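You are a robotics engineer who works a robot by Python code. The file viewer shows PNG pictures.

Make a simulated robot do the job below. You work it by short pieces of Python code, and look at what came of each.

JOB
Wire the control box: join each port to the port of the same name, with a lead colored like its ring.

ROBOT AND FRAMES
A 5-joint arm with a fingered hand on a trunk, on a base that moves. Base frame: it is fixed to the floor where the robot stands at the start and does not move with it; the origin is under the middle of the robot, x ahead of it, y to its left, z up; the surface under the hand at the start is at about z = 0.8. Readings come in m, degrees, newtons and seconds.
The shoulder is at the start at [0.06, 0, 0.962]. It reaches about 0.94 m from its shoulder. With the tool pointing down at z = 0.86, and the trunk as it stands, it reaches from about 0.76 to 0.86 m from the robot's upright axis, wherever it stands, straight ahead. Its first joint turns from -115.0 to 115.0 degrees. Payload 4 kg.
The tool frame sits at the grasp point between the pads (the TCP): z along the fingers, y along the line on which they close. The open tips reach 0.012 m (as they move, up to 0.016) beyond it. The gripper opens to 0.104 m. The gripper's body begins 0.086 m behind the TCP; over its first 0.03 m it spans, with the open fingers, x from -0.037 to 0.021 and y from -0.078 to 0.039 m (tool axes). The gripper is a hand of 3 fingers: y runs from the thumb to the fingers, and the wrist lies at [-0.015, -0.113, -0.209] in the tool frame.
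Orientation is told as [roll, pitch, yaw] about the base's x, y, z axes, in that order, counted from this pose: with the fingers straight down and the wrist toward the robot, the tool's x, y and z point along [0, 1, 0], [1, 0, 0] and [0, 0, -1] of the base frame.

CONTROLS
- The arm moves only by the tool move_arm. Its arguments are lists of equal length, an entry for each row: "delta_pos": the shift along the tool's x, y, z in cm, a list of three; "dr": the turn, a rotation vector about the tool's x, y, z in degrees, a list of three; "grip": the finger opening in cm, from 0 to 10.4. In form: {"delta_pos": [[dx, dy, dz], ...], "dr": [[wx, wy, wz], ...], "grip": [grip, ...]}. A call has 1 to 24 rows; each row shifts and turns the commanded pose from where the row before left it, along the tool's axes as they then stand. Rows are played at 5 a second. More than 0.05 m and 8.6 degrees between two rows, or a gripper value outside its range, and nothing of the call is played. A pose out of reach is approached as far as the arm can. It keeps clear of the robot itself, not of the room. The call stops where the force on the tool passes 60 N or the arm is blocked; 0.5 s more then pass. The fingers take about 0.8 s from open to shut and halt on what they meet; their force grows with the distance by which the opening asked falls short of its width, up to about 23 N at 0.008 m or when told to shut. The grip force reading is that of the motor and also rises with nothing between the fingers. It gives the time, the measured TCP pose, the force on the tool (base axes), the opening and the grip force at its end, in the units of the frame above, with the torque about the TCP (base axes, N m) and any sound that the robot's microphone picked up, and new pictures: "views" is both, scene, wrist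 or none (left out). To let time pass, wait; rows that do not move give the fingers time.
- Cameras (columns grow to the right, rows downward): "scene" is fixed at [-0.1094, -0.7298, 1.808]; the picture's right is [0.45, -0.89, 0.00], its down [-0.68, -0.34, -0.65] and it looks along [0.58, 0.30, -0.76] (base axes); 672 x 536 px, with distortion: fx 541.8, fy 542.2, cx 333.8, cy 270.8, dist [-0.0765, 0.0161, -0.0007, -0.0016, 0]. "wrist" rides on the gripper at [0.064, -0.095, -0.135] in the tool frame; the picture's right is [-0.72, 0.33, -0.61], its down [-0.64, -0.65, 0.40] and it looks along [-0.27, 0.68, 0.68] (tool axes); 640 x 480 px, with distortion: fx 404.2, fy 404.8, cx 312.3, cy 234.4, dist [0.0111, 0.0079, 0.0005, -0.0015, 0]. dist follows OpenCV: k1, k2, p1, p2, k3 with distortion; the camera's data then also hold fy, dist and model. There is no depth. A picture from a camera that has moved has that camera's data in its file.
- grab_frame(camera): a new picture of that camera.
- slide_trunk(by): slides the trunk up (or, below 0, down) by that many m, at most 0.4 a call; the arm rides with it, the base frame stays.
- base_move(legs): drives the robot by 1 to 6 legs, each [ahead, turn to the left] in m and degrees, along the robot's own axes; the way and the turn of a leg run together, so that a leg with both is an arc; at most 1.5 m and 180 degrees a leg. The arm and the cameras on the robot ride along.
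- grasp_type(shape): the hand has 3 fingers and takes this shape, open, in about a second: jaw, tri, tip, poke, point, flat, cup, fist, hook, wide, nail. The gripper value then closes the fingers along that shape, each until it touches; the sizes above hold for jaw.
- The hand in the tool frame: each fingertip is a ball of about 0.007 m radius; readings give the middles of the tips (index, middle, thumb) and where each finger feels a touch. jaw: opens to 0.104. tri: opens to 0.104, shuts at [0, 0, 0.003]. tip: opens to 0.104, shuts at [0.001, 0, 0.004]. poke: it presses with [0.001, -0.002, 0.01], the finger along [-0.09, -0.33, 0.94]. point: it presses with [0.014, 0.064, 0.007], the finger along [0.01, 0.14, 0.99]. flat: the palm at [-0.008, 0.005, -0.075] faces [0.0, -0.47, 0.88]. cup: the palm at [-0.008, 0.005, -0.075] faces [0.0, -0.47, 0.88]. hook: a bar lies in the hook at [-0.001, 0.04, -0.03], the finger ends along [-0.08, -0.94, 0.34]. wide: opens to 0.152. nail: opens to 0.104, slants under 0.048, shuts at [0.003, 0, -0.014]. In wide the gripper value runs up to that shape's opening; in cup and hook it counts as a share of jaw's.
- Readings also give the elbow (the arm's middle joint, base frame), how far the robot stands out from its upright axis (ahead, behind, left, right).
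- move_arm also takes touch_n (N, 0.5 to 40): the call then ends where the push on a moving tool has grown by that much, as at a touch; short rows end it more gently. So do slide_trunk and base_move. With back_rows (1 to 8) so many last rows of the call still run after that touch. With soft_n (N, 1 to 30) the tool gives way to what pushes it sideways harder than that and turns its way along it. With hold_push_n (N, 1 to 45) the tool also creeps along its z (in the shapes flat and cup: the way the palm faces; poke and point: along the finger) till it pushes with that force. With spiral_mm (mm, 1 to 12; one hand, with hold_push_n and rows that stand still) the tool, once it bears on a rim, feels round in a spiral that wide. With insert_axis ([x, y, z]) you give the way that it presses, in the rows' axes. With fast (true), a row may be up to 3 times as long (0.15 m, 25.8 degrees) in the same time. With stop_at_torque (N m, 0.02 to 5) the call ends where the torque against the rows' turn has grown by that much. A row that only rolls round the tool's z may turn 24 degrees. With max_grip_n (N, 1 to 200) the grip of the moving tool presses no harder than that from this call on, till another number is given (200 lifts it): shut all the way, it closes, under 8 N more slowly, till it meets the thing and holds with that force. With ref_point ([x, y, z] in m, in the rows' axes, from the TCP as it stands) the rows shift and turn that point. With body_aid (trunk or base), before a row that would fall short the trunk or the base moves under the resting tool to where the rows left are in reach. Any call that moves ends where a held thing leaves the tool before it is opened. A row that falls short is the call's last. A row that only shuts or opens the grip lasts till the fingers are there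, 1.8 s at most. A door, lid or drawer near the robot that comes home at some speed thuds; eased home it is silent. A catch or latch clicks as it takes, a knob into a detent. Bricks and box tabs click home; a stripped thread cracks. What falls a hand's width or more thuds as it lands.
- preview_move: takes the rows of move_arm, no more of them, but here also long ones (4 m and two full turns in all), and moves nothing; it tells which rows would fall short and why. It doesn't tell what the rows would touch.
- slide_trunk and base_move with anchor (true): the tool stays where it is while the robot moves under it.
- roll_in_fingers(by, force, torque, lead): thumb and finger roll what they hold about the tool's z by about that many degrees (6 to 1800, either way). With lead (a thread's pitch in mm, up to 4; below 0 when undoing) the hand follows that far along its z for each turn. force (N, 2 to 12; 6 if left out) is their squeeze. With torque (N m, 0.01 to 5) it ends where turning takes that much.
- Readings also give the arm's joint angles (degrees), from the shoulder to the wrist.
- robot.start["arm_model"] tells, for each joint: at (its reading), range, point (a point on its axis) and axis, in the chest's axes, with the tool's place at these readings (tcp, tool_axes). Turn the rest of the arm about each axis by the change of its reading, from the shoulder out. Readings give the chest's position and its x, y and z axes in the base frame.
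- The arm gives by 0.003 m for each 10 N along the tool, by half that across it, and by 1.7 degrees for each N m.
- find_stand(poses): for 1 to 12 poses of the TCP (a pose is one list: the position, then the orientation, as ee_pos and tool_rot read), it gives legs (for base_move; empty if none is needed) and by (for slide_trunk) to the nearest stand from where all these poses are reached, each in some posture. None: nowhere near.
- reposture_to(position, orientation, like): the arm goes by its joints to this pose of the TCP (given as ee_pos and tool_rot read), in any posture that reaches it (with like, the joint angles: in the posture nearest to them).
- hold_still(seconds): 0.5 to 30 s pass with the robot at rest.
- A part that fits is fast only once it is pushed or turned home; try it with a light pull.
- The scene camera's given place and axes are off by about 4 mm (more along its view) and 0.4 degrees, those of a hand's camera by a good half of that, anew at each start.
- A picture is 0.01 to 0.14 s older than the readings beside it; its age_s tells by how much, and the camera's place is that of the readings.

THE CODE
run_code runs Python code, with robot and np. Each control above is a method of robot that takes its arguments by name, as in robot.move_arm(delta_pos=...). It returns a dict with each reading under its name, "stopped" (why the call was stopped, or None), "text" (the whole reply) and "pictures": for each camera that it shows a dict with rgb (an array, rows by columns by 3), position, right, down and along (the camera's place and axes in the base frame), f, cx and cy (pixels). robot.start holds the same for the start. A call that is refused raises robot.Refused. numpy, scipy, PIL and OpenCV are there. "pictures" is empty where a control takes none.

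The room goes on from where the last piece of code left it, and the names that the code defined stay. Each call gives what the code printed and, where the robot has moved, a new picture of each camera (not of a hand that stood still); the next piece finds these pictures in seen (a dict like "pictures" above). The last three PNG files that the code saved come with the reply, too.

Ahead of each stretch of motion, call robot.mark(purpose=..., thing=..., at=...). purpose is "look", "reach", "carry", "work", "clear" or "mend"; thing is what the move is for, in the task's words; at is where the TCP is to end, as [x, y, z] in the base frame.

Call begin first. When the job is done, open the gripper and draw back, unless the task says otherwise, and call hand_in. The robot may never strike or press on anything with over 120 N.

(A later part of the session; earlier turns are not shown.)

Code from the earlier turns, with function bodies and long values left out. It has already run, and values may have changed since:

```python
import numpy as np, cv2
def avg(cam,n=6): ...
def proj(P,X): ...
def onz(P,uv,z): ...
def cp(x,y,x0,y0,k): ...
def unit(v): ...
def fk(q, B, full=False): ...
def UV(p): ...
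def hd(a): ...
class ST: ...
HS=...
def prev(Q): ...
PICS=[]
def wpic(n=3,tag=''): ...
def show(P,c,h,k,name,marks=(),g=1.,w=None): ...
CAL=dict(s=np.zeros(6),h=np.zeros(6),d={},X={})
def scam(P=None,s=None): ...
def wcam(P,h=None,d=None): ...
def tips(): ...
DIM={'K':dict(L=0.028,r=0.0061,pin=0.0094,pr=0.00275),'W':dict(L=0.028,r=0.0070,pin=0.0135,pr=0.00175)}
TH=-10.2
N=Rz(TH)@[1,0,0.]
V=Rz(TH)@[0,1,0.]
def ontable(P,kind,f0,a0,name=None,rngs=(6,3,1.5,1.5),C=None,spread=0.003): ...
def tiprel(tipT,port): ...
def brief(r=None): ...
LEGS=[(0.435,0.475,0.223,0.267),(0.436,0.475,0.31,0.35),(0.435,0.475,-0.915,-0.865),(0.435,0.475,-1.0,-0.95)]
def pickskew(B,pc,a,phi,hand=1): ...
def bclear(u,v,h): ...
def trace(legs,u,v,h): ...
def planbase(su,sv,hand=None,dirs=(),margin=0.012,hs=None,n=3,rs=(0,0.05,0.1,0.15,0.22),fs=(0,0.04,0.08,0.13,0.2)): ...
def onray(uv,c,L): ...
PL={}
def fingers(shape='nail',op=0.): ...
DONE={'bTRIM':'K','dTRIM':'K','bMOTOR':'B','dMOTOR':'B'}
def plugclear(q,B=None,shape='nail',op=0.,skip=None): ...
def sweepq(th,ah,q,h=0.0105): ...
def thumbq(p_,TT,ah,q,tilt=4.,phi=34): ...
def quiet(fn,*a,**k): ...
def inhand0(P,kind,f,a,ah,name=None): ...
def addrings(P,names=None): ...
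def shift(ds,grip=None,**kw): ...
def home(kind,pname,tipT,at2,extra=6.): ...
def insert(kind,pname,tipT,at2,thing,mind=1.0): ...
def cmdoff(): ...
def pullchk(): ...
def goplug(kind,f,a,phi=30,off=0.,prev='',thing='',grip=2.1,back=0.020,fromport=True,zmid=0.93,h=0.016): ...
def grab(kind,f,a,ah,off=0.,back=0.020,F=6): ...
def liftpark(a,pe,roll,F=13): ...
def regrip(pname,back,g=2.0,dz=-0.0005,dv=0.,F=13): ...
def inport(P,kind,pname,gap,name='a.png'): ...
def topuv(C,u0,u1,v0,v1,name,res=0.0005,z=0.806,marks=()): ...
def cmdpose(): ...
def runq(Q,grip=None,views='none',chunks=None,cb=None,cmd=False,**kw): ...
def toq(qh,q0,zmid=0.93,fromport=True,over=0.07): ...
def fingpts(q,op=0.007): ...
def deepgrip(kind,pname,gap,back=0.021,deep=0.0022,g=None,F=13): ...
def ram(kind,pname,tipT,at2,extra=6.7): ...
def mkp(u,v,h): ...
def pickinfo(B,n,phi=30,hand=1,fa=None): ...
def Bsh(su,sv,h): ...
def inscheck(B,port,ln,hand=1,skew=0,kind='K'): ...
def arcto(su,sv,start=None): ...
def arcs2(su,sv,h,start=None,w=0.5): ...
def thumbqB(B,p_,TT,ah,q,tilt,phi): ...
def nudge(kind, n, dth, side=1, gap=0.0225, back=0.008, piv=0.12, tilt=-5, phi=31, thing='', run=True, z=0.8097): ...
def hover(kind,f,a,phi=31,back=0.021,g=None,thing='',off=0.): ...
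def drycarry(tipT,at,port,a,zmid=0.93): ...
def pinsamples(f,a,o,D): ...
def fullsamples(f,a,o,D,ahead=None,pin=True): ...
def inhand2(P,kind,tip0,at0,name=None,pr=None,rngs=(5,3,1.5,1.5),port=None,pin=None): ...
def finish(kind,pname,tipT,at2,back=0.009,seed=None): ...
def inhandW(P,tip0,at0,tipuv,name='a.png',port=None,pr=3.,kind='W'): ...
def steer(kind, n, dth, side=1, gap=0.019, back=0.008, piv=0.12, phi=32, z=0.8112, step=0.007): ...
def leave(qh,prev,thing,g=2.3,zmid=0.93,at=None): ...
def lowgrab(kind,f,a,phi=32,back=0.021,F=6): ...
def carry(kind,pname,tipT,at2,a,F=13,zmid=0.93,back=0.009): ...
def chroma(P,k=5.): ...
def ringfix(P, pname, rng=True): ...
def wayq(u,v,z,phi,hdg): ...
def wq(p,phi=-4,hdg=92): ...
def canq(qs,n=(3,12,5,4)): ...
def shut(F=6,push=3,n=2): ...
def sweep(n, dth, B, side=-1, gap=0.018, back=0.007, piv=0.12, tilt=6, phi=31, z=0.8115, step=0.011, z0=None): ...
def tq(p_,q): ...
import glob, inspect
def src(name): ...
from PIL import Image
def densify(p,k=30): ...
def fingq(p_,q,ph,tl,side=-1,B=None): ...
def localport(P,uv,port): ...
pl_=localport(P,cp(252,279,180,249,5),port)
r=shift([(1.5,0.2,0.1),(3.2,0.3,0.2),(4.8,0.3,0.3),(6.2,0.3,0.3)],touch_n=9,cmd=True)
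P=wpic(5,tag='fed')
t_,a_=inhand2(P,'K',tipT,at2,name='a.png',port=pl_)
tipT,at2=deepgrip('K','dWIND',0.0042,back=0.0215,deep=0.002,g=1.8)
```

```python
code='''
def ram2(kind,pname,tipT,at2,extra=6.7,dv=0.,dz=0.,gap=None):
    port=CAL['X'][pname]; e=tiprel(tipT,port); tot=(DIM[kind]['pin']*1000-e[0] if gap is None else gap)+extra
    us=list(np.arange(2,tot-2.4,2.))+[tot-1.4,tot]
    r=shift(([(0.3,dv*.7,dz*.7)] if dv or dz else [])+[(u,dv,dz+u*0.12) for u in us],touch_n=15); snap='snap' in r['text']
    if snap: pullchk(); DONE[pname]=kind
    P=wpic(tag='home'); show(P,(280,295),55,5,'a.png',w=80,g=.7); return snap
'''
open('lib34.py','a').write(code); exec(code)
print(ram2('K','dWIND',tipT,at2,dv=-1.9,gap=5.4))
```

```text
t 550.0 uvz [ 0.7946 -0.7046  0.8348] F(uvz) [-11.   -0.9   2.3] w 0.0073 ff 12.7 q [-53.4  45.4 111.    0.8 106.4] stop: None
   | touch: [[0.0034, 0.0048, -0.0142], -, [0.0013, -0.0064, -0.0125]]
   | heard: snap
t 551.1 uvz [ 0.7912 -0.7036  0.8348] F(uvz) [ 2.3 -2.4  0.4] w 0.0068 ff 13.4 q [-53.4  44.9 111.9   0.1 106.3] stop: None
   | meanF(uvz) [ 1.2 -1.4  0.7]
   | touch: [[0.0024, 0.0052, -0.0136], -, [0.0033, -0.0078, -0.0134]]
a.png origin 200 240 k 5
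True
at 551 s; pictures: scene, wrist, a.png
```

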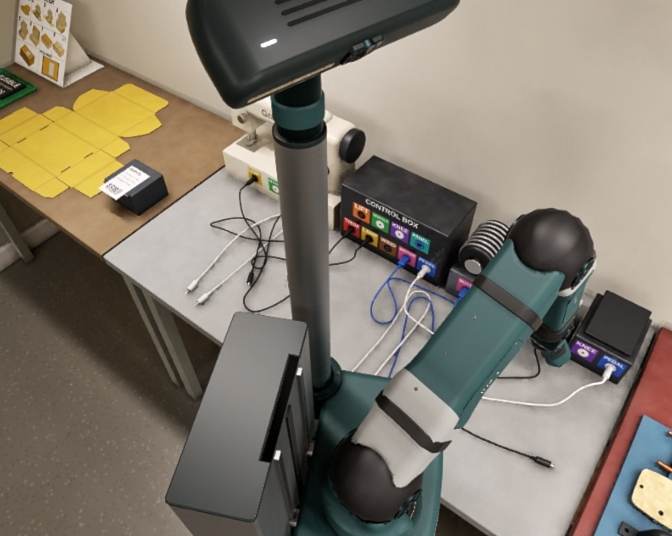

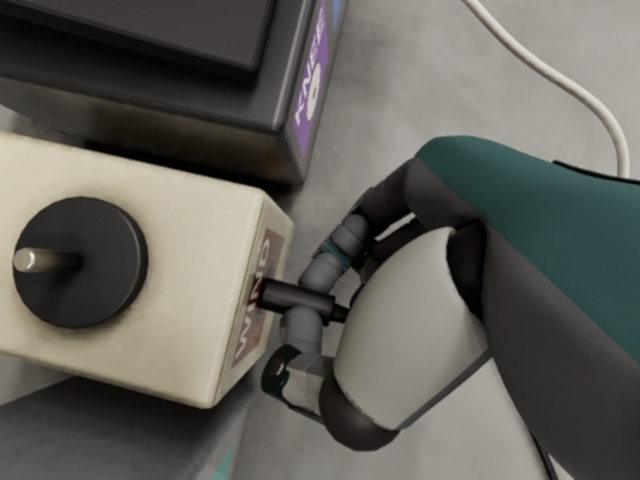

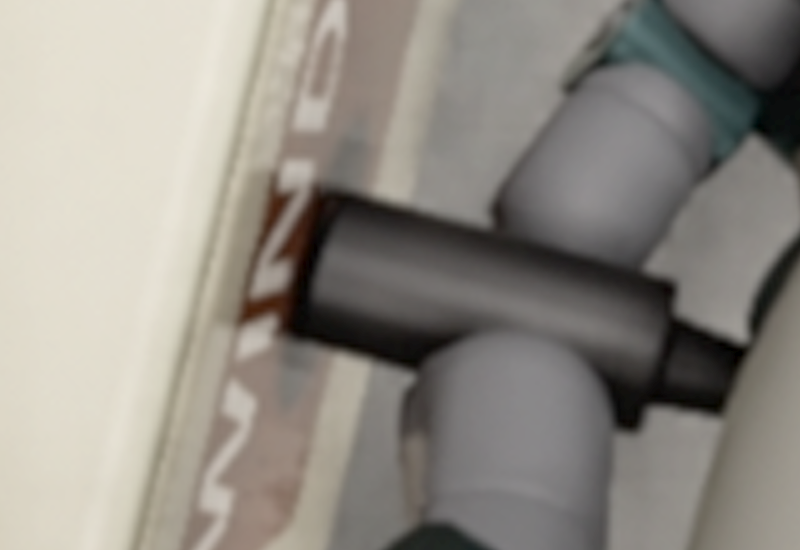

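```python
S=avg('scene',5); Cs=scam(S); f,a=ontable(None,'K',*PL['K4b'],C=Cs,name='a.png',rngs=(2.5,1.5,1,1)); print(UV(f),(hd(a)-TH)%360)
for dth in (45,50,55,60,65):
    qh,Qn,fe,ae=sweep('K4b',dth,ST.B,piv=0.12,gap=0.019,back=0.006,phi0=12,tilt0=4,tilt=5); print(dth,qh.round(),Qn[-1].round(),pickinfo(ST.B,None,31,fa=(fe,ae))[2].round())
```

```text
ontable front [ 0.3986 -0.9261  0.807 ] moved [-0.6 -2.4] hd -88.8 pitch 1.0 good ['44/44', '15/15', '4/4'] score 60.1
a.png origin [459 402] k 5
[ 0.5563 -0.8409  0.807 ] 281.4426441615395
after sweep: front [ 0.468 -0.814  0.807] hd 232 skew -24.5 e 0.0
45 [ -39.   51.  101.   73. -163.] [ -37.   51.  110.   72. -142.] [ -36.   58.  104.   67. -137.]
after sweep: front [ 0.46  -0.808  0.807] hd 227 skew -19.1 e 0.0
50 [ -39.   51.  101.   73. -163.] [ -38.   51.  112.   70. -142.] [ -36.   58.  106.   66. -137.]
after sweep: front [ 0.452 -0.8    0.807] hd 222 skew -13.6 e 0.0
55 [ -39.   51.  101.   73. -163.] [ -38.   50.  114.   69. -142.] [ -36.   57.  107.   65. -137.]
after sweep: front [ 0.446 -0.792  0.807] hd 217 skew -7.8 e 0.0
60 [ -39.   51.  101.   73. -163.] [ -39.   50.  116.   68. -142.] [ -37.   57.  109.   64. -137.]
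after sweep: front [ 0.44  -0.784  0.807] hd 212 skew -1.9 e 0.0
65 [ -39.   51.  101.   73. -163.] [ -39.   49.  118.   66. -142.] [ -38.   56.  111.   63. -137.]
at 551 s; pictures: a.png
```

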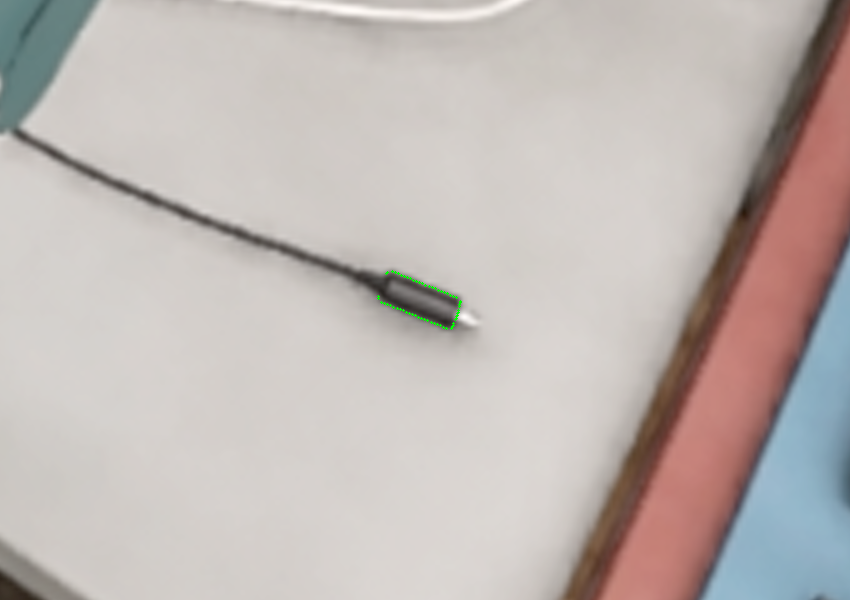

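```python
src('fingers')
port=CAL['X']['bWIND']
for su,sv in [(0.24,-0.635),(0.24,-0.5),(0.2,-0.4),(0.2,-0.3),(0.2,-0.2),(0.2,-0.1),(0.2,0.0),(0.2,0.1),(0.17,0.22),(0.22,0.22),(0.25,0.3)]:
    B=Bsh(su,sv,-60)
    for ln in (22,31,40): print((su,sv),ln,inscheck(B,port,ln))
```

```text
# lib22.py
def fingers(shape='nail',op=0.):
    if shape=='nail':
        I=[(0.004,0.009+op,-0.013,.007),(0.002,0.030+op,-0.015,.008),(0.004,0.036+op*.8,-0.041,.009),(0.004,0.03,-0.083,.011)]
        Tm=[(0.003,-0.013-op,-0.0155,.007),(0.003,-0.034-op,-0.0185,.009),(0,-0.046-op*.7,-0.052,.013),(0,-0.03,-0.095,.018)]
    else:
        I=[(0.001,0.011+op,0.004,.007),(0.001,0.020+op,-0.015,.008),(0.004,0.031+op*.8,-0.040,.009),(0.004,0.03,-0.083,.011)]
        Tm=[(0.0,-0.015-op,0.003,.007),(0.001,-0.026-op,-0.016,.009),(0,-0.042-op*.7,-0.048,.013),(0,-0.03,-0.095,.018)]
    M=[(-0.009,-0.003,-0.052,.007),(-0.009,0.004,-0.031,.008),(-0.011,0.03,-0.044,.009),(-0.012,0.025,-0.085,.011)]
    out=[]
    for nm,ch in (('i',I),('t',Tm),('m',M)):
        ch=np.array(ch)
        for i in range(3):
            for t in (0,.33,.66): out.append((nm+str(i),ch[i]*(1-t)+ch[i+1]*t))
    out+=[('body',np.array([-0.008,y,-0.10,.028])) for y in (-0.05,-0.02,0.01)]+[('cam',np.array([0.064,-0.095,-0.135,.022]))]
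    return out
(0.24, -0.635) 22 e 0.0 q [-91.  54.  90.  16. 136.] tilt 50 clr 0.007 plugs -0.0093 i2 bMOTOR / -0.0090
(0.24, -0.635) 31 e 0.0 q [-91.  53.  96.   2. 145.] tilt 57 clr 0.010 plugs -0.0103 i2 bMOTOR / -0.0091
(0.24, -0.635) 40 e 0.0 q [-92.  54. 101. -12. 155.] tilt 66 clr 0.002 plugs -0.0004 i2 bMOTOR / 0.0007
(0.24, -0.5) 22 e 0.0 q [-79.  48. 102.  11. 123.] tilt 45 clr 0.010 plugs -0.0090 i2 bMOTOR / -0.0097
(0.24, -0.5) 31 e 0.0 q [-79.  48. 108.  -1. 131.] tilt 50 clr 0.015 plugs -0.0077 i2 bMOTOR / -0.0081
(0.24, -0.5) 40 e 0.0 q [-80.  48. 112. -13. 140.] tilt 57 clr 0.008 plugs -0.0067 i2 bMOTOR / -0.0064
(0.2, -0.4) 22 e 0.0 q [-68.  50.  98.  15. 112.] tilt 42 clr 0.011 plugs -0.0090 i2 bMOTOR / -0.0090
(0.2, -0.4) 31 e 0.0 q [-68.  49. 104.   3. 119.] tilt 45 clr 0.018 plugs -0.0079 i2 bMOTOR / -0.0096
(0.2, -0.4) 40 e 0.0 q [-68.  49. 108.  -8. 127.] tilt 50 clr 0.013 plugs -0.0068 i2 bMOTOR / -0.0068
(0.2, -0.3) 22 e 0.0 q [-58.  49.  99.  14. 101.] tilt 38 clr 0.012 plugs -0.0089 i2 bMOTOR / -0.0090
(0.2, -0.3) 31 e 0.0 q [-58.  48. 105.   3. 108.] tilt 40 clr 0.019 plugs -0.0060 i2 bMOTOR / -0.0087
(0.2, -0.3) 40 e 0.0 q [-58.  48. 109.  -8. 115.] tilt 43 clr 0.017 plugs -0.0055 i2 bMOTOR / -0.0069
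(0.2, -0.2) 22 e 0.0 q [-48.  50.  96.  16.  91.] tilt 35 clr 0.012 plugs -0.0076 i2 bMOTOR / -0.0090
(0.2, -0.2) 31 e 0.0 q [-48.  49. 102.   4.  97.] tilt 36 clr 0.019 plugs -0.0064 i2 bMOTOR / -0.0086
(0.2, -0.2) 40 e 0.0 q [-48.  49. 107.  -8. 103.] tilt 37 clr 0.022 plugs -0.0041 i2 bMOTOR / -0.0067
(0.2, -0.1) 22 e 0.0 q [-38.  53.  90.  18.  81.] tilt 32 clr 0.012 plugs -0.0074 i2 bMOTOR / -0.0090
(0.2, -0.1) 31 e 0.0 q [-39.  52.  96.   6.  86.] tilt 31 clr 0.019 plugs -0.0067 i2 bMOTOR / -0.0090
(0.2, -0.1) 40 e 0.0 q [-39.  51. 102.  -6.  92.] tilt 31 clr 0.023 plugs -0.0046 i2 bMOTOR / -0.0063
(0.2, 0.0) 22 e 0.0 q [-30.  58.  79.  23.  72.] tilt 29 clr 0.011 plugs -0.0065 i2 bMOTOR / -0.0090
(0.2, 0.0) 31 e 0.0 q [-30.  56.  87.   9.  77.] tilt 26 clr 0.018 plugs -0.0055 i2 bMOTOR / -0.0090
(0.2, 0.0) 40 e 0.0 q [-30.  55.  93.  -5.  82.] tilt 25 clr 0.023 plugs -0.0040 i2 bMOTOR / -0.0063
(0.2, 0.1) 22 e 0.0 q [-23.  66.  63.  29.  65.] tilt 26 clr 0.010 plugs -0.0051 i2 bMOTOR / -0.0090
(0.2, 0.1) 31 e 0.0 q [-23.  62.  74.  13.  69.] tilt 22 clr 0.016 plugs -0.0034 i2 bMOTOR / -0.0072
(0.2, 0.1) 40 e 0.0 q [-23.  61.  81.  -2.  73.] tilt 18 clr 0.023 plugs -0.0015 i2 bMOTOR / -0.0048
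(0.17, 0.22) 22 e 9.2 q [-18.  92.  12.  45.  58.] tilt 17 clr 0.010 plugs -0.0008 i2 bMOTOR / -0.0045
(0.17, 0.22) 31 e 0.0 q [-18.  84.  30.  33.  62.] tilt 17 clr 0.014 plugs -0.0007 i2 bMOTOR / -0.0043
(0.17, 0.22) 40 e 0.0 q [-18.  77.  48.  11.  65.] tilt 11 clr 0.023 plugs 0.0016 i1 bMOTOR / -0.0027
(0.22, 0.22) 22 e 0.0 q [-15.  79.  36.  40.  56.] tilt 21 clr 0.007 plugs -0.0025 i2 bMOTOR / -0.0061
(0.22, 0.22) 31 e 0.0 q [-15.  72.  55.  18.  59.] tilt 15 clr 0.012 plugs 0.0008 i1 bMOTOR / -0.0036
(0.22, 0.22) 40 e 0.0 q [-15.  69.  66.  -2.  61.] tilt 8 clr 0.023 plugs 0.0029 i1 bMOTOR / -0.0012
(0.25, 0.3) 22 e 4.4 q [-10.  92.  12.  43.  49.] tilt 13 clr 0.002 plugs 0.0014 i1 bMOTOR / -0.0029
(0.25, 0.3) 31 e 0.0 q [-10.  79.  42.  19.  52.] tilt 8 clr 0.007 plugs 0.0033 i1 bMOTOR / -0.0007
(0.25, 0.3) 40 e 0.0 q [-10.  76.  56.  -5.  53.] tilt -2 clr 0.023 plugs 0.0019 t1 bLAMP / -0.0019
at 551 s; pictures: none, as the robot has not moved
```

```python
print(HS)
for su,sv in [(0.24,-0.635),(0.24,-0.5),(0.2,-0.3),(0.2,-0.1),(0.2,0.0),(0.2,0.1)]:
    B=Bsh(su,sv,-60)
    for ln in (45,50,55,62): print((su,sv),ln,inscheck(B,port,ln))
print('mirrored')
for su,sv in [(0.24,-0.635),(0.24,-0.74)]:
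    B=Bsh(su,sv,-60)
    for ln in (31,40,48): print((su,sv),ln,inscheck(B,port,ln,hand=-1))
```

```text
[(array([-0.0151, -0.1134, -0.2093]), 0.058), (array([-0.0151, -0.0713, -0.1534]), 0.047), (array([-0.008, -0.045, -0.11 ]), 0.033), (array([-0.008,  0.005, -0.1  ]), 0.03), (array([ 0.064, -0.095, -0.135]), 0.022), (array([ 0.   , -0.035, -0.05 ]), 0.016), (array([-0.005,  0.035, -0.05 ]), 0.02)]
(0.24, -0.635) 45 e 0.0 q [-92.  55. 103. -19. 161.] tilt 72 clr -0.002 plugs 0.0073 i1 face / 0.0073
(0.24, -0.635) 50 e 0.0 q [-92.  56. 104. -26. 168.] tilt 79 clr -0.006 plugs 0.0073 i1 face / 0.0073
(0.24, -0.635) 55 e 4.2 q [-92.  57. 105. -30. 172.] tilt 83 clr -0.007 plugs 0.0068 i1 face / 0.0067
(0.24, -0.635) 62 e 15.8 q [-92.  57. 105. -32. 172.] tilt 83 clr -0.008 plugs 0.0052 i1 face / 0.0051
(0.24, -0.5) 45 e 0.0 q [-80.  49. 113. -19. 145.] tilt 61 clr 0.004 plugs -0.0005 i2 bMOTOR / 0.0001
(0.24, -0.5) 50 e 0.0 q [-80.  50. 115. -26. 151.] tilt 66 clr 0.000 plugs 0.0068 i2 bMOTOR / 0.0073
(0.24, -0.5) 55 e 0.0 q [-81.  51. 116. -31. 158.] tilt 72 clr -0.003 plugs 0.0073 i1 face / 0.0073
(0.24, -0.5) 62 e 0.0 q [-81.  53. 116. -39. 169.] tilt 81 clr -0.007 plugs 0.0072 i1 face / 0.0072
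(0.2, -0.3) 45 e 0.0 q [-58.  49. 111. -14. 119.] tilt 46 clr 0.014 plugs -0.0030 i2 bMOTOR / -0.0036
(0.2, -0.3) 50 e 0.0 q [-59.  50. 112. -20. 124.] tilt 48 clr 0.010 plugs 0.0003 i2 bMOTOR / 0.0002
(0.2, -0.3) 55 e 0.0 q [-59.  51. 114. -25. 129.] tilt 52 clr 0.007 plugs 0.0047 i2 bMOTOR / 0.0047
(0.2, -0.3) 62 e 0.0 q [-59.  52. 115. -32. 138.] tilt 57 clr 0.001 plugs 0.0072 i1 face / 0.0072
(0.2, -0.1) 45 e 0.0 q [-39.  52. 104. -13.  95.] tilt 31 clr 0.024 plugs -0.0028 i2 bMOTOR / -0.0042
(0.2, -0.1) 50 e 0.0 q [-39.  53. 106. -19.  99.] tilt 32 clr 0.021 plugs -0.0013 i2 bMOTOR / -0.0039
(0.2, -0.1) 55 e 0.0 q [-39.  53. 107. -25. 102.] tilt 33 clr 0.018 plugs -0.0005 i2 bMOTOR / -0.0027
(0.2, -0.1) 62 e 0.0 q [-39.  55. 108. -32. 109.] tilt 36 clr 0.013 plugs 0.0030 i2 bMOTOR / 0.0015
(0.2, 0.0) 45 e 0.0 q [-30.  56.  96. -12.  84.] tilt 24 clr 0.025 plugs -0.0026 i2 bMOTOR / -0.0045
(0.2, 0.0) 50 e 0.0 q [-30.  56.  98. -19.  87.] tilt 24 clr 0.027 plugs -0.0011 i2 bMOTOR / -0.0028
(0.2, 0.0) 55 e 0.0 q [-31.  57.  99. -25.  90.] tilt 23 clr 0.024 plugs 0.0004 i2 bMOTOR / -0.0018
(0.2, 0.0) 62 e 0.0 q [-31.  59. 101. -34.  95.] tilt 24 clr 0.020 plugs 0.0026 i2 bMOTOR / -0.0001
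(0.2, 0.1) 45 e 0.0 q [-23.  61.  84. -10.  75.] tilt 16 clr 0.025 plugs -0.0002 i2 bMOTOR / -0.0038
(0.2, 0.1) 50 e 0.0 q [-23.  62.  86. -18.  77.] tilt 14 clr 0.027 plugs 0.0008 i1 bMOTOR / -0.0035
(0.2, 0.1) 55 e 0.0 q [-23.  63.  88. -26.  78.] tilt 13 clr 0.028 plugs 0.0012 i1 bMOTOR / -0.0031
(0.2, 0.1) 62 e 0.0 q [-23.  66.  89. -36.  81.] tilt 10 clr 0.029 plugs 0.0018 i1 bMOTOR / -0.0024
mirrored
(0.24, -0.635) 31 e 0.0 q [-93.  55.  86.  10. -73.] tilt 24 clr 0.007 plugs -0.0018 i2 bLAMP / -0.0055
(0.24, -0.635) 40 e 0.0 q [-93.  53.  93.  -4. -77.] tilt 21 clr 0.012 plugs 0.0004 i2 bLAMP / -0.0027
(0.24, -0.635) 48 e 0.0 q [-93.  53.  98. -17. -81.] tilt 19 clr 0.016 plugs 0.0025 i2 bLAMP / -0.0012
(0.24, -0.74) 31 e 0.0 q [-100.   63.   70.   15.  -65.] tilt 19 clr 0.007 plugs 0.0005 i2 bLAMP / -0.0033
(0.24, -0.74) 40 e 0.0 q [-100.   60.   80.   -2.  -68.] tilt 14 clr 0.012 plugs 0.0031 i2 bLAMP / -0.0008
(0.24, -0.74) 48 e 0.0 q [-100.   60.   86.  -16.  -70.] tilt 10 clr 0.016 plugs 0.0043 t1 bMOTOR / 0.0001
at 551 s; pictures: none, as the robot has not moved
```

```python
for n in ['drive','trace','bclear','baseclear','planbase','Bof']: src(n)
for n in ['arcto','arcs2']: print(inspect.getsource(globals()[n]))
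L=ST.log
for i in range(1,len(L)):
    a_,b_=np.array(L[i-1]['robot x, y, heading']),np.array(L[i]['robot x, y, heading'])
    if np.linalg.norm(a_[:2]-b_[:2])>0.02 or abs(a_[2]-b_[2])>3:
        print(i,'dt %.1f'%(L[i]['time']-L[i-1]['time']),UV(np.r_[a_[:2],0])[:2].round(2),round(a_[2]-TH),'->',UV(np.r_[b_[:2],0])[:2].round(2),round(b_[2]-TH),'hand',UV(L[i-1]['ee_pos']).round(2),UV(L[i]['ee_pos']).round(2),L[i]['stopped'])
```

```text
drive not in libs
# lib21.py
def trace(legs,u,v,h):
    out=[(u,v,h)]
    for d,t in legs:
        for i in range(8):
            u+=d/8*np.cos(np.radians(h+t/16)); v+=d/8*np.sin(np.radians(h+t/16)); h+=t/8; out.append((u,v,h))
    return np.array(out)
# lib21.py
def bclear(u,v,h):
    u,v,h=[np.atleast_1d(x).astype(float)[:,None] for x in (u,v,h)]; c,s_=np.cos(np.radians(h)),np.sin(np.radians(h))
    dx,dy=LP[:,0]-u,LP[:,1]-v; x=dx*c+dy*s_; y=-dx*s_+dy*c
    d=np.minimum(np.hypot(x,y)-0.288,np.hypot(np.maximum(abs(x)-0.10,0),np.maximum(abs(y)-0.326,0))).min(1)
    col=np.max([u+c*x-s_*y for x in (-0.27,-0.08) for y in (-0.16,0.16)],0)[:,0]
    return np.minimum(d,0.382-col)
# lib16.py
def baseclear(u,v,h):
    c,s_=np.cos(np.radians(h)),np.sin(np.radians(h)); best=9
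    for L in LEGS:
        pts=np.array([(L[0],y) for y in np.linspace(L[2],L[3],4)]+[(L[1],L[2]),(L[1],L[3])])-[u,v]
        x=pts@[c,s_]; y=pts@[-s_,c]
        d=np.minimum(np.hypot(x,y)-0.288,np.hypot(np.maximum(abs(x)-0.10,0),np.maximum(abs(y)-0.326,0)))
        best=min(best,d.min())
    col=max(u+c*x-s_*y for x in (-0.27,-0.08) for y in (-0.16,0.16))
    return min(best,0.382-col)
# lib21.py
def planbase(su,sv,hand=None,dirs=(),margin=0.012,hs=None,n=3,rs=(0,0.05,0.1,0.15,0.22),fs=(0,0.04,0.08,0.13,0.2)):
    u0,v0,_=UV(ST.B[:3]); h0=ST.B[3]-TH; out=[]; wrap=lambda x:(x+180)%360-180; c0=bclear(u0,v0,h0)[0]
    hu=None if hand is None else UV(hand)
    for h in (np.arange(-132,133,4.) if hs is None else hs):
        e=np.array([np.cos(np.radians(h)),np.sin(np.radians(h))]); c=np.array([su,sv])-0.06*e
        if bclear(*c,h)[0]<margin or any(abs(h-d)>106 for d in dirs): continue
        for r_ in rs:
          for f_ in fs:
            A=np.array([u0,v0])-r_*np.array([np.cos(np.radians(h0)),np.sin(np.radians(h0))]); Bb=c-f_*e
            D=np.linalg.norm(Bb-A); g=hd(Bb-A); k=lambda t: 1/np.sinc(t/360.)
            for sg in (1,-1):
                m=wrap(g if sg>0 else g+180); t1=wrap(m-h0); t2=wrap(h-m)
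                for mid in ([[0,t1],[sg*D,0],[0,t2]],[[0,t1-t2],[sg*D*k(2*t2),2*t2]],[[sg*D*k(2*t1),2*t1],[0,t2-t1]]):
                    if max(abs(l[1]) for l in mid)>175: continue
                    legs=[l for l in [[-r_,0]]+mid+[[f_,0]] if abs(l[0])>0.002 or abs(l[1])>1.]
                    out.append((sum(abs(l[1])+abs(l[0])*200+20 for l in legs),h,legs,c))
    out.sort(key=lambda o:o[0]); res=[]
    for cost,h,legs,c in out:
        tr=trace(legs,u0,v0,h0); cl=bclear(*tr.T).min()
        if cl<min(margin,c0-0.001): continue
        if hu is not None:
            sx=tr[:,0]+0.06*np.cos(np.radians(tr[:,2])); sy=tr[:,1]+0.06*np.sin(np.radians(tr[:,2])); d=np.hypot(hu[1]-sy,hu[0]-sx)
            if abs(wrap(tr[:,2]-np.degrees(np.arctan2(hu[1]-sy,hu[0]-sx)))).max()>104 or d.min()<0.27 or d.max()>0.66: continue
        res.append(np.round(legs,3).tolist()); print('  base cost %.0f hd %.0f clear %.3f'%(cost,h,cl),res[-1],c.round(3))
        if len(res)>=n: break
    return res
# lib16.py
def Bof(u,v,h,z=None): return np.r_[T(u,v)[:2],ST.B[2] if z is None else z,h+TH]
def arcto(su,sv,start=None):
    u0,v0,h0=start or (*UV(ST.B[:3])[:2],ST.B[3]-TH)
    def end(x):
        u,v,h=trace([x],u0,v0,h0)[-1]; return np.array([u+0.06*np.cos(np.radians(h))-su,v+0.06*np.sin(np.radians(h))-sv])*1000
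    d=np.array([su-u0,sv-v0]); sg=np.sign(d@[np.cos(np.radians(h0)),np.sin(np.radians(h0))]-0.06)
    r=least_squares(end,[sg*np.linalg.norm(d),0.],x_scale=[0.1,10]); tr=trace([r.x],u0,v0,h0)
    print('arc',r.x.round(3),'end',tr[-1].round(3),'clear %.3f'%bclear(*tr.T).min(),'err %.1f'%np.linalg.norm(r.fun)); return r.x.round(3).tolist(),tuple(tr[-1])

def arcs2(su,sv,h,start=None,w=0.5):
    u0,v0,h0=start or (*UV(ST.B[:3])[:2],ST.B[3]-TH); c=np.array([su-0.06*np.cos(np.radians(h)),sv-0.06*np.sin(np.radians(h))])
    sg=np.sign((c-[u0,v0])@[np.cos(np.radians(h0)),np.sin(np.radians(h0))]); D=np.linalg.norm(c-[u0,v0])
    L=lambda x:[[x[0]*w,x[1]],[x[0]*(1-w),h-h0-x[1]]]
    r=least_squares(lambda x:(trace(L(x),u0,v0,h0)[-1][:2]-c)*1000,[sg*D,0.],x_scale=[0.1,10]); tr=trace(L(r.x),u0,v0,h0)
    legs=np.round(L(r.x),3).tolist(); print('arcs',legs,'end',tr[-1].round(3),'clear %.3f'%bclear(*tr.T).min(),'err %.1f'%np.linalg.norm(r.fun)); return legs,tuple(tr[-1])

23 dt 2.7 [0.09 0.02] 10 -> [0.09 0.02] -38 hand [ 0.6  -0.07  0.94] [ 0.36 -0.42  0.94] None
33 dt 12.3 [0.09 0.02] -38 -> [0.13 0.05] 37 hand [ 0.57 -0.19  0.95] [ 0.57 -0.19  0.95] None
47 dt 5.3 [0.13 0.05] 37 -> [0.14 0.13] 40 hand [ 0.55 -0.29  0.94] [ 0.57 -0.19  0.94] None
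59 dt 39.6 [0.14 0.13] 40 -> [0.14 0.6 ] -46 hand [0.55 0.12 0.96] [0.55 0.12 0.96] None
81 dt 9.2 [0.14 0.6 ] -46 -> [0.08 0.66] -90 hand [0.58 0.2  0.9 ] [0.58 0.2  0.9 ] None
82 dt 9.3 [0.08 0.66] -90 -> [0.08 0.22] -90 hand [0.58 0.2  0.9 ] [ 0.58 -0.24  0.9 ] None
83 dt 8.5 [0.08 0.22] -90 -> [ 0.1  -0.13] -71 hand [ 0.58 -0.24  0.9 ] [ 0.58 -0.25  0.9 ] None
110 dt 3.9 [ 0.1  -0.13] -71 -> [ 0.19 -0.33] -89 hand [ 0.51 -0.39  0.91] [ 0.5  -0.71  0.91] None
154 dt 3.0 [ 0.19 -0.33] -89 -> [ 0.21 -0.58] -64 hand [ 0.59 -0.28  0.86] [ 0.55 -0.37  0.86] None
at 551 s; pictures: none, as the robot has not moved
```

```python
print(LEGS)
for su,sv in [(0.17,0.22),(0.19,0.18),(0.21,0.14),(0.23,0.1),(0.25,0.05),(0.28,0.0)]:
    print((su,sv)); B=Bsh(su,sv,-30)
    for ln in (33,38): print('   ',ln,inscheck(B,port,ln))
    planbase(su,sv,dirs=(-45,-10),n=2)
```

```text
[(0.435, 0.475, 0.223, 0.267), (0.436, 0.475, 0.31, 0.35), (0.435, 0.475, -0.915, -0.865), (0.435, 0.475, -1.0, -0.95)]
(0.17, 0.22)
    33 e 0.0 q [12. 81. 36. 27. 63.] tilt 16 clr 0.016 plugs -0.0001 i2 bMOTOR / -0.0039
    38 e 0.0 q [12. 78. 45. 15. 64.] tilt 13 clr 0.023 plugs 0.0012 i1 bMOTOR / -0.0031
  base cost 330 hd -48 clear 0.013 [[0.0, -17.678], [-0.915, 0.0], [0.0, 33.359], [0.08, 0.0]] [0.13  0.265]
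  base cost 330 hd -28 clear 0.014 [[0.0, -17.461], [-0.858, 0.0], [0.0, 53.142], [0.04, 0.0]] [0.117 0.248]
(0.19, 0.18)
    33 e 0.0 q [11. 71. 57. 17. 64.] tilt 17 clr 0.017 plugs -0.0008 i2 bMOTOR / -0.0044
    38 e 0.0 q [11. 69. 63.  7. 66.] tilt 14 clr 0.023 plugs 0.0006 i2 bMOTOR / -0.0035
  base cost 334 hd -24 clear 0.012 [[0.0, -15.808], [-0.832, 0.0], [0.0, 55.489], [0.08, 0.0]] [0.135 0.204]
  base cost 335 hd -20 clear 0.014 [[0.0, -15.443], [-0.824, 0.0], [0.0, 59.124], [0.08, 0.0]] [0.134 0.201]
(0.21, 0.14)
    33 e 0.0 q [10. 64. 72. 10. 66.] tilt 18 clr 0.017 plugs -0.0016 i2 bMOTOR / -0.0052
    38 e 0.0 q [10. 63. 76.  1. 68.] tilt 16 clr 0.023 plugs -0.0003 i2 bMOTOR / -0.0039
(0.23, 0.1)
    33 e 0.0 q [ 8. 59. 83.  5. 68.] tilt 19 clr 0.018 plugs -0.0023 i2 bMOTOR / -0.0061
    38 e 0.0 q [ 8. 58. 87. -4. 70.] tilt 17 clr 0.023 plugs -0.0012 i2 bMOTOR / -0.0047
(0.25, 0.05)
    33 e 0.0 q [ 6. 54. 94. -0. 71.] tilt 21 clr 0.019 plugs -0.0034 i2 bMOTOR / -0.0073
    38 e 0.0 q [ 6. 54. 97. -8. 73.] tilt 20 clr 0.023 plugs -0.0024 i2 bMOTOR / -0.0059
  base cost 321 hd 20 clear 0.021 [[-0.581, -10.615], [0.0, 94.296], [0.2, 0.0]] [0.194 0.029]
  base cost 321 hd 16 clear 0.020 [[-0.6, -10.798], [0.0, 90.478], [0.2, 0.0]] [0.192 0.033]
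(0.28, 0.0)
    33 e 0.0 q [  4.  49. 106.  -6.  73.] tilt 23 clr 0.020 plugs -0.0042 i2 bMOTOR / -0.0082
    38 e 0.0 q [  4.  49. 109. -14.  76.] tilt 22 clr 0.023 plugs -0.0033 i2 bMOTOR / -0.0066
  base cost 311 hd -8 clear 0.015 [[0.0, -19.436], [-0.605, 0.0], [0.0, 75.116], [0.08, 0.0]] [0.221 0.008]
  base cost 313 hd -4 clear 0.019 [[0.0, -19.226], [-0.595, 0.0], [0.0, 78.907], [0.08, 0.0]] [0.22  0.004]
at 551 s; pictures: none, as the robot has not moved
```

```python
qh,Qn,fe,ae=sweep('K4b',61,ST.B,piv=0.12,gap=0.019,back=0.006,phi0=12,tilt0=4,tilt=5)
P=leave(qh,"black lead's plug in the winder's WIND port","black lead's other plug",g=8.0)
topuv(wcam(PICS[-2]),0.42,0.84,-0.92,-0.42,'a.png',res=0.0005,z=0.803)
f,a=ontable(P,'K',*PL['K4b'],name='b.png',rngs=(5,3,1.5,1.5),spread=0.002); print(UV(f),(hd(a)-TH)%360)
Image.fromarray(PICS[-2]['rgb']).save('c.png')
```

```text
after sweep: front [ 0.444 -0.791  0.807] hd 216 skew -6.7 e 0.0
rows 37 min clear 0.054 part 5 row 0 qmin [ -52.   29.  101.    1. -163.] qmax [-39.  51. 122.  77. 103.]
t 560.1 uvz [ 0.539  -0.8013  0.8415] F(uvz) [-0.3 -0.4  0.6] w 0.0807 ff 0.0 q [ -38.6   50.8  101.2   73.  -163.6] stop: None
ontable front [ 0.4016 -0.9278  0.8068] moved [ 2.4 -4. ] hd -88.0 pitch 0.8 good ['39/44', '14/15', '2/4'] score 42.6
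b.png origin [121 337] k 5
[ 0.5595 -0.842   0.8068] 282.1937215385356
at 560 s; pictures: scene, wrist, a.png, b.png, c.png
```

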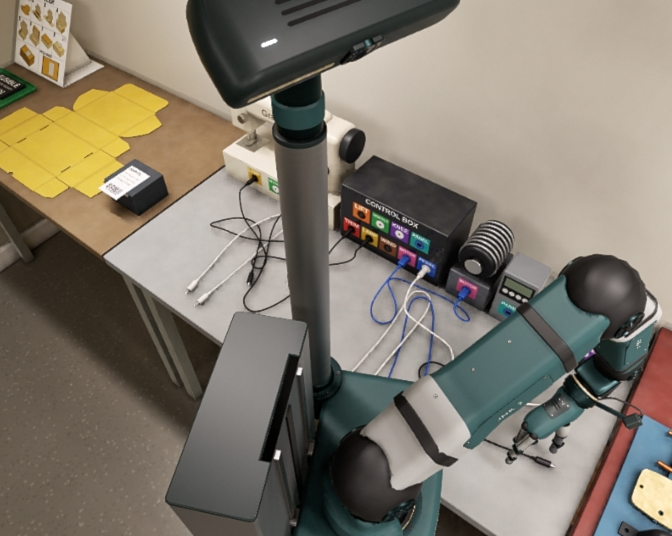

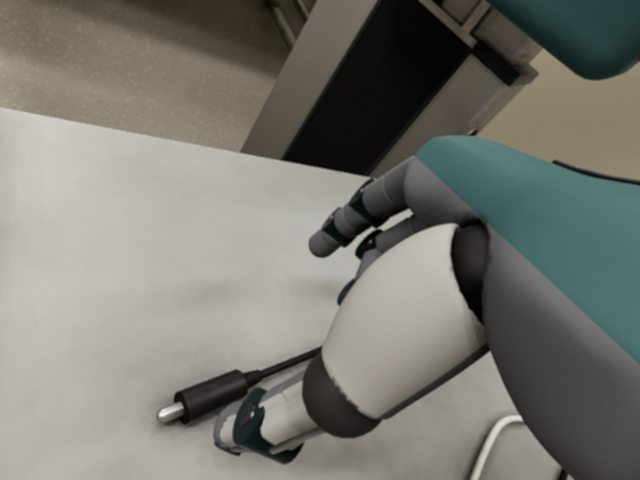

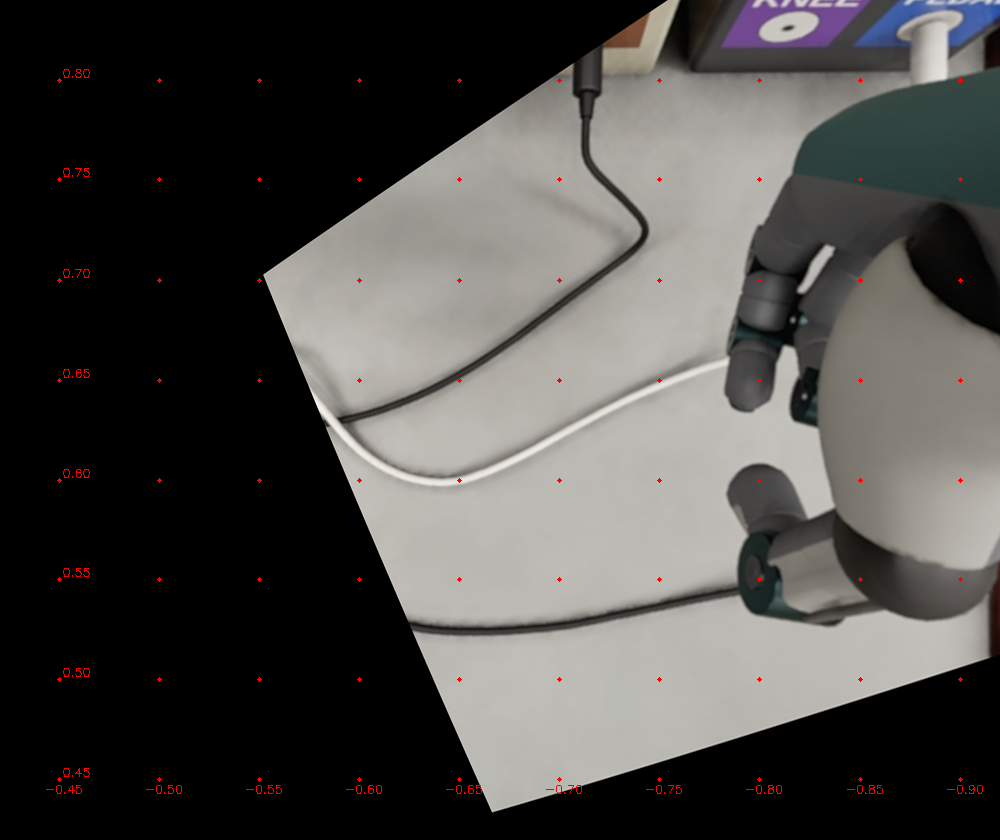

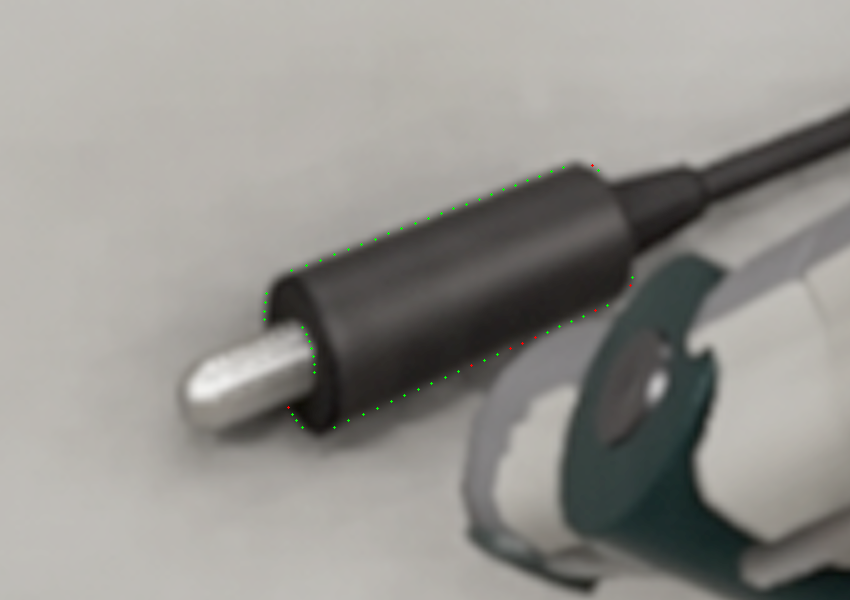

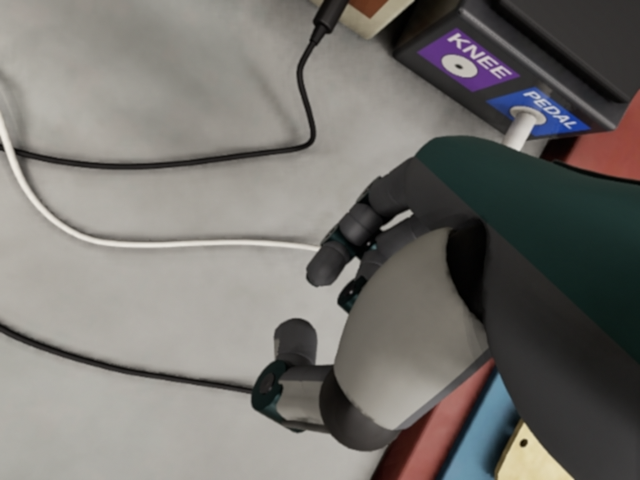

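```python
PL['K4b']=(f,a)
qh,Qn,fe,ae=sweep('K4b',66,ST.B,piv=0.115,gap=0.019,back=0.006,phi0=12,tilt0=4,tilt=5,step=0.013,z0=0.8125); prev(Qn)
robot.mark(purpose="work",thing="black lead's other plug, turned for the grasp",at=fk(Qn[-1],ST.B)[0].tolist())
r=runq(np.r_[Qn[:2],Qn[3:]]); brief(); P=wpic(3,tag='sweep2'); show(P,(250,400),70,5,'a.png',w=110,marks=proj(wcam(P),[fe,fe-ae*0.027]))
```

```text
after sweep: front [ 0.442 -0.798  0.807] hd 216 skew -8.1 e 0.0
every row is in reach
fingertips at the last pose, as now bent (base frame): [[0.27, -0.79, 0.844], [0.323, -0.828, 0.877], [0.308, -0.876, 0.833]]
t 564.1 uvz [ 0.4322 -0.7671  0.8404] F(uvz) [0.2 0.6 0.4] w 0.0812 ff 0.1 q [ -37.4   49.5  115.8   67.7 -141.4] stop: None
a.png origin 140 330 k 5
at 564 s; pictures: scene, wrist, a.png
```

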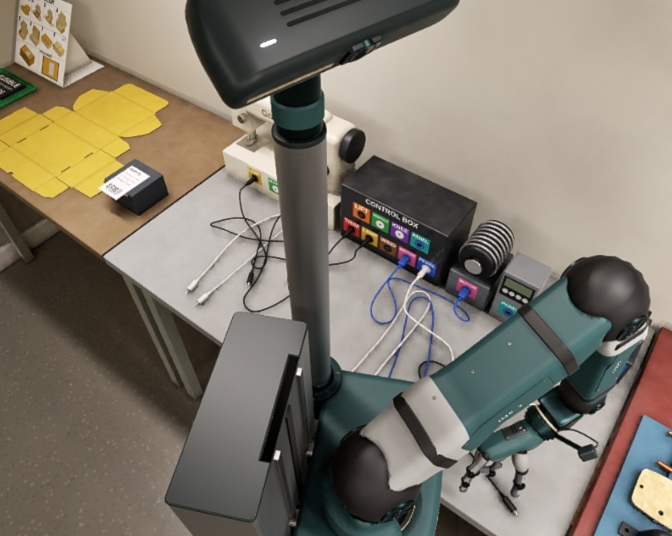

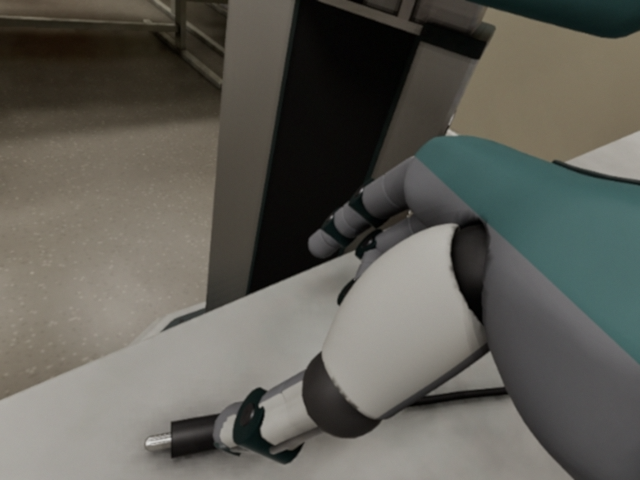

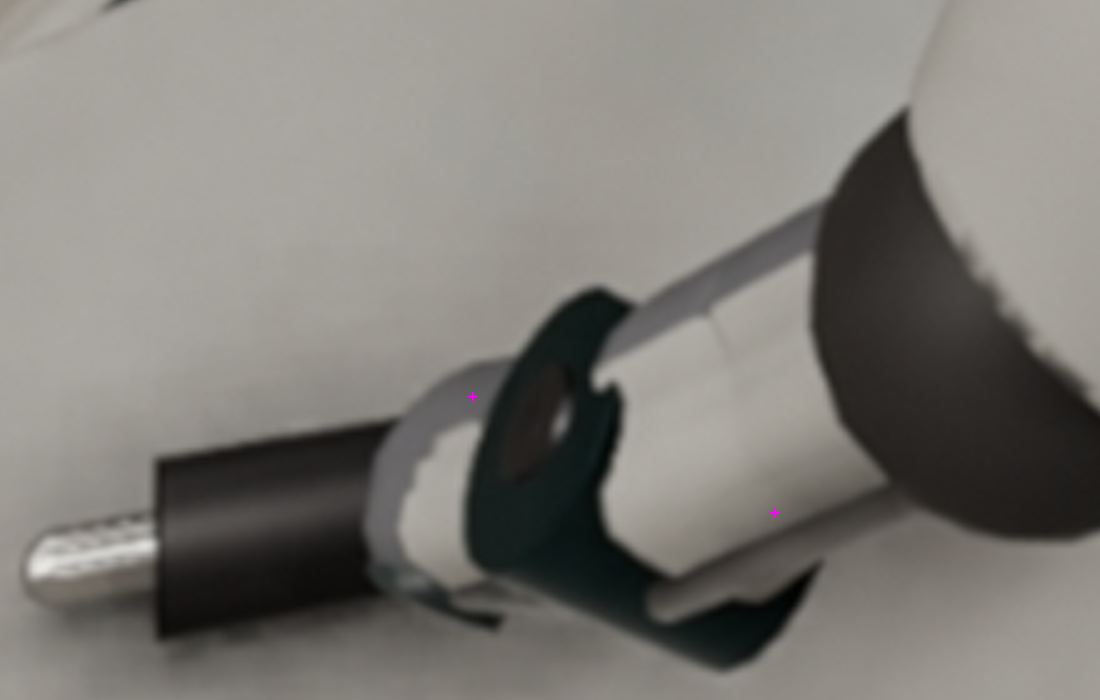

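```python
Cw=wcam(P); fr=np.ravel(onz(Cw,cp(158,548,140,330,5),0.8068)); r2=np.ravel(onz(Cw,cp(370,515,140,330,5),0.8068)); a=unit(fr-r2)
f,a=ontable(P,'K',fr,a,name='b.png',rngs=(4,3,1.5,1.5),spread=0.001); print(UV(f),(hd(a)-TH)%360, pickinfo(ST.B,None,31,fa=(f,a)), [UV(t).round(3) for t in tips()])
S=avg('scene',5); Cs=scam(S); topuv(Cs,0.36,0.70,-0.92,-0.45,'a.png',res=0.0005); topuv(Cw,0.36,0.60,-0.92,-0.55,'c.png',res=0.0005,z=0.803)
```

```text
ontable front [ 0.2872 -0.8885  0.8071] moved [ 0.1 -0.1] hd -122.9 pitch -0.5 good ['30/44', '15/15', '0/4'] score 37.0
b.png origin [116 374] k 5
[ 0.44   -0.8236  0.8071] 247.26416529541058 (np.float64(1.1096123793817142e-12), np.float64(-43.73772466052816), array([ -31.0492,   56.8165,  108.4036,   64.1304, -137.3828])) [array([ 0.405, -0.73 ,  0.843]), array([ 0.465, -0.758,  0.876]), array([ 0.458, -0.808,  0.832])]
at 564 s; pictures: b.png, a.png, c.png
```

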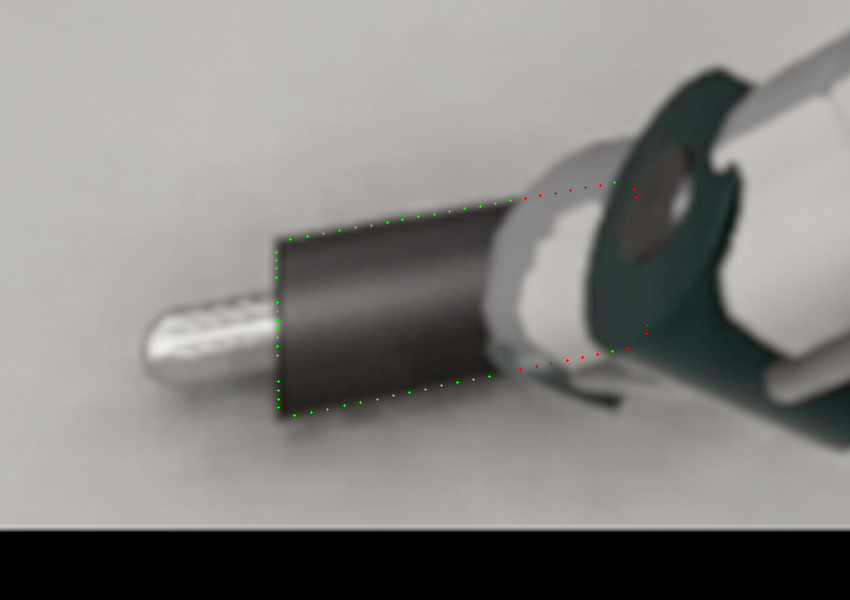

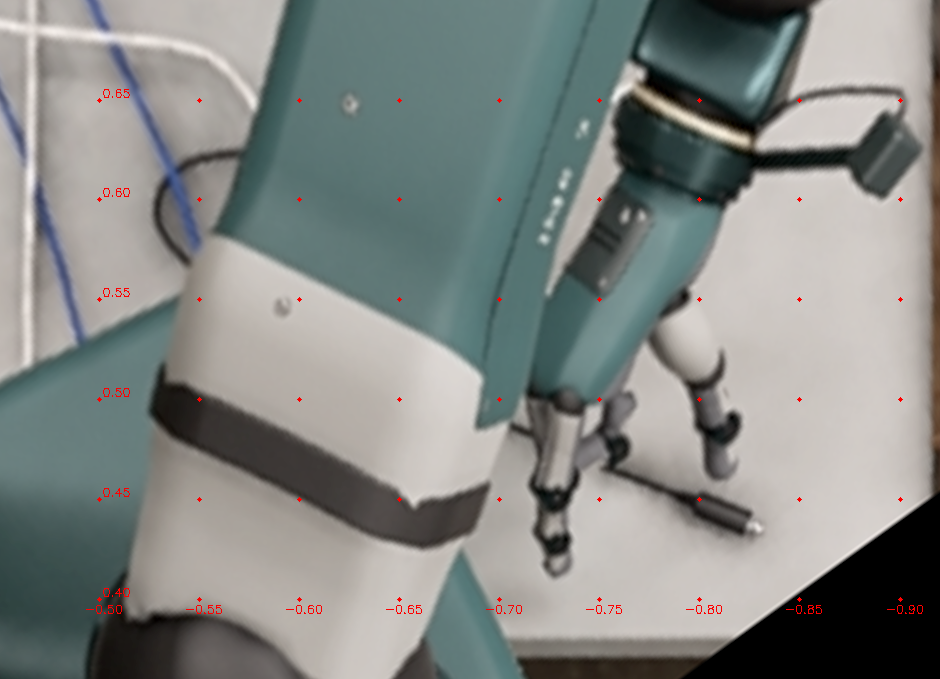

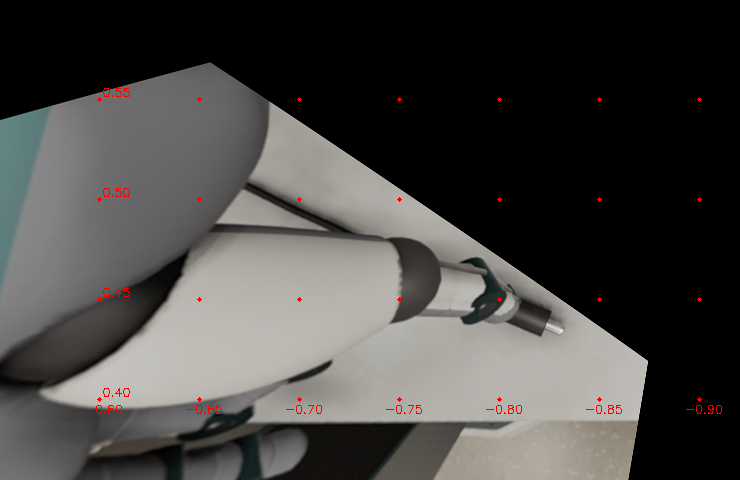

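```python
for ph in (27,30,33): print(ph,pickinfo(ST.B,None,ph,fa=(f,a))[1])
PL['K4b']=(f,a)
f,a,ah=hover('K',f,a,phi=31,back=0.016,g=3.7,thing="black lead's other plug"); print(UV(f),(hd(a)-TH)%360)
```

```text
27 -40.86614550344211
30 -43.04573996540091
33 -45.07063791456147
skew -44.8 e 0.0 [ -30.   57.  108.   64. -137.]
t 565.7 uvz [ 0.4401 -0.8113  0.8137] F(uvz) [-0.3 -0.1  0. ] w 0.0365 ff 0.0 q [ -29.9   53.9  109.8   65.6 -137.4] stop: None
ontable front [ 0.2859 -0.8895  0.807 ] moved [-1.3 -1. ] hd -122.8 pitch 0.4 good ['28/44', '11/15', '2/4'] score 34.7
b.png origin [207 272] k 5
[ 0.4389 -0.8248  0.807 ] 247.38630250875727
at 566 s; pictures: scene, wrist, b.png
```

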